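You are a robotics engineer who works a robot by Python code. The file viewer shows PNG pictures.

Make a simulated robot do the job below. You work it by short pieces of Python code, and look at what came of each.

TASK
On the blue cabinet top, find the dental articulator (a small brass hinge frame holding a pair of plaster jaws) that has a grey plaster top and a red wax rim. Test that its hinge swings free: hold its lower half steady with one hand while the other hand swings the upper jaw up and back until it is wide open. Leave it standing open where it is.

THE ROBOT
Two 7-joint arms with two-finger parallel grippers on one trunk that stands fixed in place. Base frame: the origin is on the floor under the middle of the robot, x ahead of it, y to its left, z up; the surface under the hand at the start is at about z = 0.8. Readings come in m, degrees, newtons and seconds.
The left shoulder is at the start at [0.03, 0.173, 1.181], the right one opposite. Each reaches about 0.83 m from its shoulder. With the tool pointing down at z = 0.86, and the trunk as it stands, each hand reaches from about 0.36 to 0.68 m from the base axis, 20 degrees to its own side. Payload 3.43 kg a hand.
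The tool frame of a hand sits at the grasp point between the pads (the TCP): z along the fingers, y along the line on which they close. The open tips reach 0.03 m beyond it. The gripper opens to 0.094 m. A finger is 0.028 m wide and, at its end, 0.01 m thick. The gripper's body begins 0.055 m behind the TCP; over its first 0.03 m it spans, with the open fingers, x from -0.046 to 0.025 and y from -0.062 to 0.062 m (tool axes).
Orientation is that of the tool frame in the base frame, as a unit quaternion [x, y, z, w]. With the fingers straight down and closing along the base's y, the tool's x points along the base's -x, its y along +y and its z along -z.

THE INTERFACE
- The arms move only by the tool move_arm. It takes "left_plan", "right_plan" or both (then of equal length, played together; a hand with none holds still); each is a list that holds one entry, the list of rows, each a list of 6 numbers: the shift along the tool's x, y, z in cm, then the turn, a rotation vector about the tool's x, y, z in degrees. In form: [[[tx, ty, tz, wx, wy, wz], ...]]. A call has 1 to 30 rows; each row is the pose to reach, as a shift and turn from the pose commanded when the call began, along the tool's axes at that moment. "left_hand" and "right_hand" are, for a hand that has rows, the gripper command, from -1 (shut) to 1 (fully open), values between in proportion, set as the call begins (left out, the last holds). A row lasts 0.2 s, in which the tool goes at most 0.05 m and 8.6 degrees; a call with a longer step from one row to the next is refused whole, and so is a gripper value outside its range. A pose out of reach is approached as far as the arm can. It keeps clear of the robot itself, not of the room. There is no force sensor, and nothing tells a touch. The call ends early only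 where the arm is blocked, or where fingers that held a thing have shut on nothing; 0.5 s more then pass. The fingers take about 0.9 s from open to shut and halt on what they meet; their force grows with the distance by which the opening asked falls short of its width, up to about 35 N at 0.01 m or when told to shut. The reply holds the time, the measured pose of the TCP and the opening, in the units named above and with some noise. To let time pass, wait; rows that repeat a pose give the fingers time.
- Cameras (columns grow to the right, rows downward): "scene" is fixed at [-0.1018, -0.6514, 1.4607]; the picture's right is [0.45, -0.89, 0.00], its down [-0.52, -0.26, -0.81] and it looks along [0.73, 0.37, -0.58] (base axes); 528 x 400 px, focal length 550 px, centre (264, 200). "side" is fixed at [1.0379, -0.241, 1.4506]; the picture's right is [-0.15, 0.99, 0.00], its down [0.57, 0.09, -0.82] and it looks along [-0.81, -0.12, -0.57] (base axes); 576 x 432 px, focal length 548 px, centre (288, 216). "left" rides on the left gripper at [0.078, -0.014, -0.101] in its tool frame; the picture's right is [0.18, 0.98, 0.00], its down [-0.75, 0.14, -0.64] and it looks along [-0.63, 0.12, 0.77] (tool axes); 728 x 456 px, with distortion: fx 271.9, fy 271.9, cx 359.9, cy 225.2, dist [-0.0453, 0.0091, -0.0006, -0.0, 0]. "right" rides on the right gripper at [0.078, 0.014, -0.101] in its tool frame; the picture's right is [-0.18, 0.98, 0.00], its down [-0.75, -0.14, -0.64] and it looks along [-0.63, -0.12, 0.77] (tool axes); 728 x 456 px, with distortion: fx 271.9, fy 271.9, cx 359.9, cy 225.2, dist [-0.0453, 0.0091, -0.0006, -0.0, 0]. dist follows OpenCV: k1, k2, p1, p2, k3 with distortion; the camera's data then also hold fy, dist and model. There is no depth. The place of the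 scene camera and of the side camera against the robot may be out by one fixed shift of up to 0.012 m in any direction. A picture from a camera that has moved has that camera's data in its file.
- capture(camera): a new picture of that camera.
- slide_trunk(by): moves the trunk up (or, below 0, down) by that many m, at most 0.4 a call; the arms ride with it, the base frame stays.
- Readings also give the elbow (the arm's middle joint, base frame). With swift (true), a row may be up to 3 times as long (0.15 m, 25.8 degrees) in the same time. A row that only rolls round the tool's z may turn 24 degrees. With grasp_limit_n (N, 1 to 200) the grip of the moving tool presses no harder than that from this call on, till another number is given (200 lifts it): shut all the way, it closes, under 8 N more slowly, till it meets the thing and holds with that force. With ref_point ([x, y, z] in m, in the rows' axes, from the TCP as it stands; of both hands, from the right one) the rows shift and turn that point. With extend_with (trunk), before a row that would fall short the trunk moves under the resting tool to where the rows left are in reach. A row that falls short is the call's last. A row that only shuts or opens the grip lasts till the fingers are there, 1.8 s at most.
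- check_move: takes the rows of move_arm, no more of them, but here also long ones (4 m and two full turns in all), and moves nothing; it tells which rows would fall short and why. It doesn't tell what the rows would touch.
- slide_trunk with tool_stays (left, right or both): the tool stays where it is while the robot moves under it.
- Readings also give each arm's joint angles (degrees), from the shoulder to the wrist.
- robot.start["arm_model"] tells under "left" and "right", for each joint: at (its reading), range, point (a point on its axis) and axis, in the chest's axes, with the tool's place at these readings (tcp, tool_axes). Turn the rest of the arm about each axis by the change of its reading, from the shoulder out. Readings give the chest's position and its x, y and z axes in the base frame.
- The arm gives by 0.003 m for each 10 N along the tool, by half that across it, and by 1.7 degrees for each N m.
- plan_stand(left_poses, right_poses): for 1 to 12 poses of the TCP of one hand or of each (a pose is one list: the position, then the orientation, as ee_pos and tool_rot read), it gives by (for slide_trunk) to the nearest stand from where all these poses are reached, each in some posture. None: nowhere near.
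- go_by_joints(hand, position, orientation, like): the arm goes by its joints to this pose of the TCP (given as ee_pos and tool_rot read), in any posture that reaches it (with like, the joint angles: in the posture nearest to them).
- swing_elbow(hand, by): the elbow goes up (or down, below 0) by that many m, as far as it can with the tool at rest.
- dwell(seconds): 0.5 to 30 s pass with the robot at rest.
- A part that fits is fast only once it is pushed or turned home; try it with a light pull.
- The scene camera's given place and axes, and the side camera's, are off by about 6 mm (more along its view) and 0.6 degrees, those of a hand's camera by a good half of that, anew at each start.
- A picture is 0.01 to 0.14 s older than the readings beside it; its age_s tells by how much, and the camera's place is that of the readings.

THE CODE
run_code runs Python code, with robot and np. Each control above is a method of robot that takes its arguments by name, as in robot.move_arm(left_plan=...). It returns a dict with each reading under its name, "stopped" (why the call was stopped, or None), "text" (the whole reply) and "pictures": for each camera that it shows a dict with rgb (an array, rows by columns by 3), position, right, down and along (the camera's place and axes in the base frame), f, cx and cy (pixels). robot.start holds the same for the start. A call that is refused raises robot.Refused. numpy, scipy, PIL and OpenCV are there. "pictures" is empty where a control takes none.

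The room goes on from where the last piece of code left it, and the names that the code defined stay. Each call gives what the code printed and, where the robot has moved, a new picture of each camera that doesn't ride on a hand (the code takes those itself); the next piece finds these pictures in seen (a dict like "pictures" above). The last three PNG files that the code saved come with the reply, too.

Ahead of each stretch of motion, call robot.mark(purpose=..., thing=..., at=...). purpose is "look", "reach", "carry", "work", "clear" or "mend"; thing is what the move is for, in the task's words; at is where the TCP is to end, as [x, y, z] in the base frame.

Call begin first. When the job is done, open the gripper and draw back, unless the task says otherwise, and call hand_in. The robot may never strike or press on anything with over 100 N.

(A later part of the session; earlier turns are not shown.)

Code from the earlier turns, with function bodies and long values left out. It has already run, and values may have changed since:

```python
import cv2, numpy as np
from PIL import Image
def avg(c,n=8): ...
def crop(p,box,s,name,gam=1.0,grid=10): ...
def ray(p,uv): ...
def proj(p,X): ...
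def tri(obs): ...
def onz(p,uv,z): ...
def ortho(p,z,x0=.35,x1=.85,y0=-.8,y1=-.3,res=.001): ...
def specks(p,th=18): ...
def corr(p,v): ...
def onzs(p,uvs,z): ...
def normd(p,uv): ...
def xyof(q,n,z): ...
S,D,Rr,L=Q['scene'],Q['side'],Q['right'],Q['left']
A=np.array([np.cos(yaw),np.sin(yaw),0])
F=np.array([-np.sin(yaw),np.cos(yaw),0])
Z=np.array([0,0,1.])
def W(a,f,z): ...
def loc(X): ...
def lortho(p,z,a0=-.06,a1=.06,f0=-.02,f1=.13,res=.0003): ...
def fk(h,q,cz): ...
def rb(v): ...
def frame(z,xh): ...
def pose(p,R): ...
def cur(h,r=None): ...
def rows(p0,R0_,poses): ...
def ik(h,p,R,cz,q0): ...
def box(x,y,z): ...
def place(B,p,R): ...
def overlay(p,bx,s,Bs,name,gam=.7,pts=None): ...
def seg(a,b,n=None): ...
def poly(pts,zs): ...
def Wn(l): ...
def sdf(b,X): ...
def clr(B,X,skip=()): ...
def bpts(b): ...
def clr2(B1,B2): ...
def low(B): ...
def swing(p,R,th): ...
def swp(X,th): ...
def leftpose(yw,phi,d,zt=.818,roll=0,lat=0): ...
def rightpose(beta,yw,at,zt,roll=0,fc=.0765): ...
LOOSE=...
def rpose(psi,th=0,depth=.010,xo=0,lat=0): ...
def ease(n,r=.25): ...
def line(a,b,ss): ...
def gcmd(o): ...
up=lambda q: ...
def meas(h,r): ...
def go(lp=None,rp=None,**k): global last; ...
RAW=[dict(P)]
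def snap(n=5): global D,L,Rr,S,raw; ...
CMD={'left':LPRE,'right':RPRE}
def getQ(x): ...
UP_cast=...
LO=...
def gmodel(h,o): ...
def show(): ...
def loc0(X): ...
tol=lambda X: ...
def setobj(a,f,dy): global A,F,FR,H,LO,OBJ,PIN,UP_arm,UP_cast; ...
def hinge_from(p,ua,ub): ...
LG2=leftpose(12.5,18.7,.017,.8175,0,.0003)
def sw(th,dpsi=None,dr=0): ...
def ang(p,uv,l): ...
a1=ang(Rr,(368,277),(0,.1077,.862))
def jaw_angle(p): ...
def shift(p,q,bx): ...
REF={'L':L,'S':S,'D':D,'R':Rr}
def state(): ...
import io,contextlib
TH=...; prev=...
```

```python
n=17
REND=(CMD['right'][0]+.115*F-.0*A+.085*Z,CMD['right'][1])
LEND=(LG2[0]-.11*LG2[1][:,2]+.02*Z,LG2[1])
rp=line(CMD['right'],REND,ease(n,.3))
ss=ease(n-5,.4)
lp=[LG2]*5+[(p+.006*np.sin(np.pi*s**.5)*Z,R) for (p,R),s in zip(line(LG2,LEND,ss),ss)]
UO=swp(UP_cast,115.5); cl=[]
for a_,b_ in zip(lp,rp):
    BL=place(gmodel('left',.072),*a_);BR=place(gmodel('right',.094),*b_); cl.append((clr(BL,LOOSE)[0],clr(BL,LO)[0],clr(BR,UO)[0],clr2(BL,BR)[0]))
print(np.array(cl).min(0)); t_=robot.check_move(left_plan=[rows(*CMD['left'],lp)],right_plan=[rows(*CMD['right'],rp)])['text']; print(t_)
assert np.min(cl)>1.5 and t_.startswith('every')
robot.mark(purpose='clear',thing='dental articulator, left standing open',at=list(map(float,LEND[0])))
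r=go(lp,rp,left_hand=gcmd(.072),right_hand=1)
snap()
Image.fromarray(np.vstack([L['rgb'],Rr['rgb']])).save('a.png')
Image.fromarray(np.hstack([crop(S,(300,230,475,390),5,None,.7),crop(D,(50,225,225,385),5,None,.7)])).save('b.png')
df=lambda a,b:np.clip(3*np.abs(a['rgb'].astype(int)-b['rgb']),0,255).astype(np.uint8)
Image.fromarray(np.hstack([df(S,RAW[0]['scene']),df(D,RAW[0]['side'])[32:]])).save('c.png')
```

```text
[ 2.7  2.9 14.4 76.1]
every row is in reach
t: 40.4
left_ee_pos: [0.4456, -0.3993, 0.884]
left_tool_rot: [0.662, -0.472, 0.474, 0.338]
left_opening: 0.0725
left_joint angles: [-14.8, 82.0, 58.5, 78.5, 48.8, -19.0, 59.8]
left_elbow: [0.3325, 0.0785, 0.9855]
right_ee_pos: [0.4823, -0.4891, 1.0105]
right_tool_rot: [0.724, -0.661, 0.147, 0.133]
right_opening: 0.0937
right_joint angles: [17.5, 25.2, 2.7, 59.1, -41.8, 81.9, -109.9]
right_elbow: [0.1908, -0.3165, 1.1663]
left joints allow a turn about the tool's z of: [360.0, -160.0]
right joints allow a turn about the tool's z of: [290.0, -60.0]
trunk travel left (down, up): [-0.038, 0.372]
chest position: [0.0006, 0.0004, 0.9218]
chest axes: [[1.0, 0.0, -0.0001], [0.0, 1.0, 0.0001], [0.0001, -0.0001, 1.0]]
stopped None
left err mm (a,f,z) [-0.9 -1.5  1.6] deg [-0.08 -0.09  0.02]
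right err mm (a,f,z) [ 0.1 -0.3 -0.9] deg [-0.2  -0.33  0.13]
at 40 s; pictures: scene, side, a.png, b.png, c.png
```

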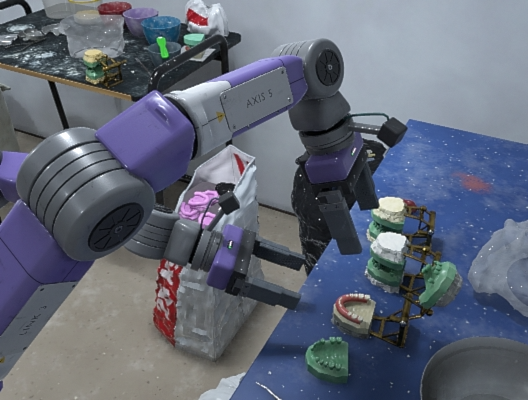

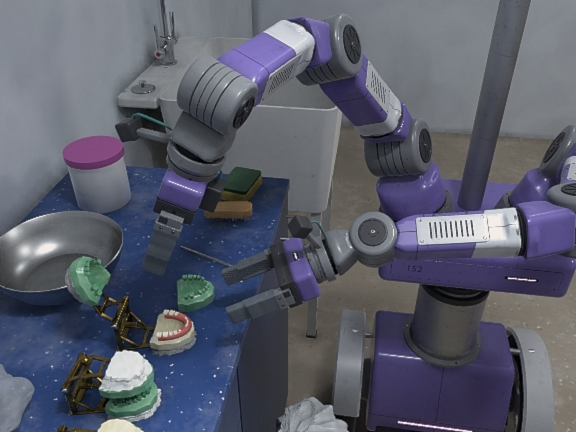

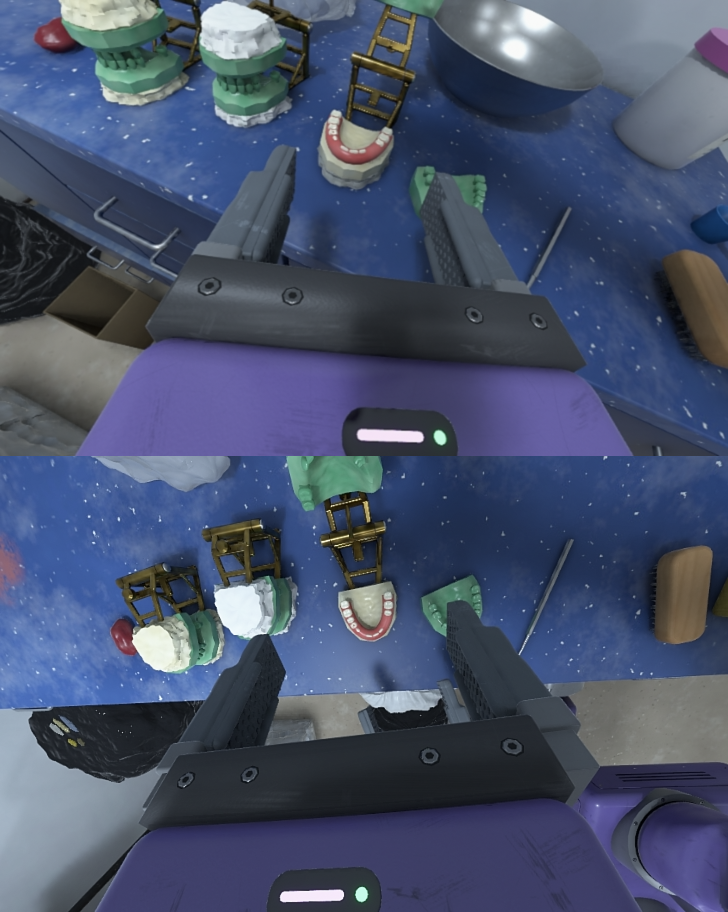

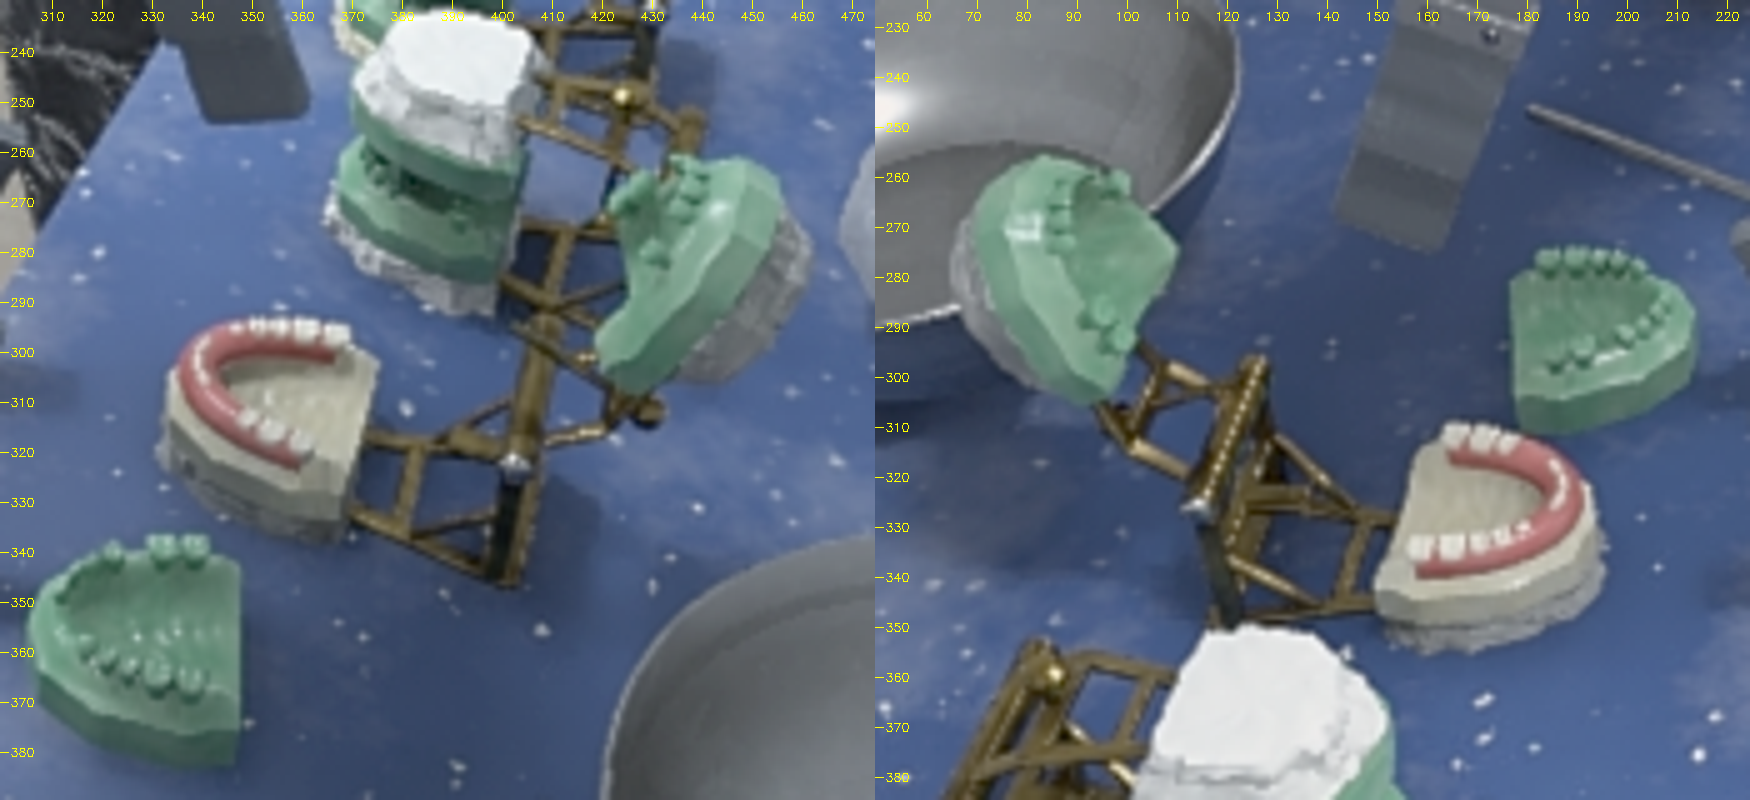

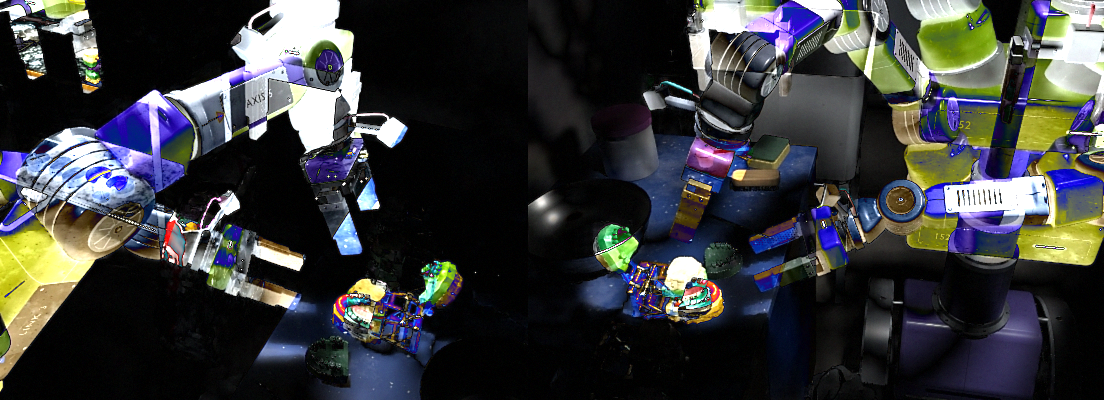

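Request:
hand_in()

```text
Handed in.
```

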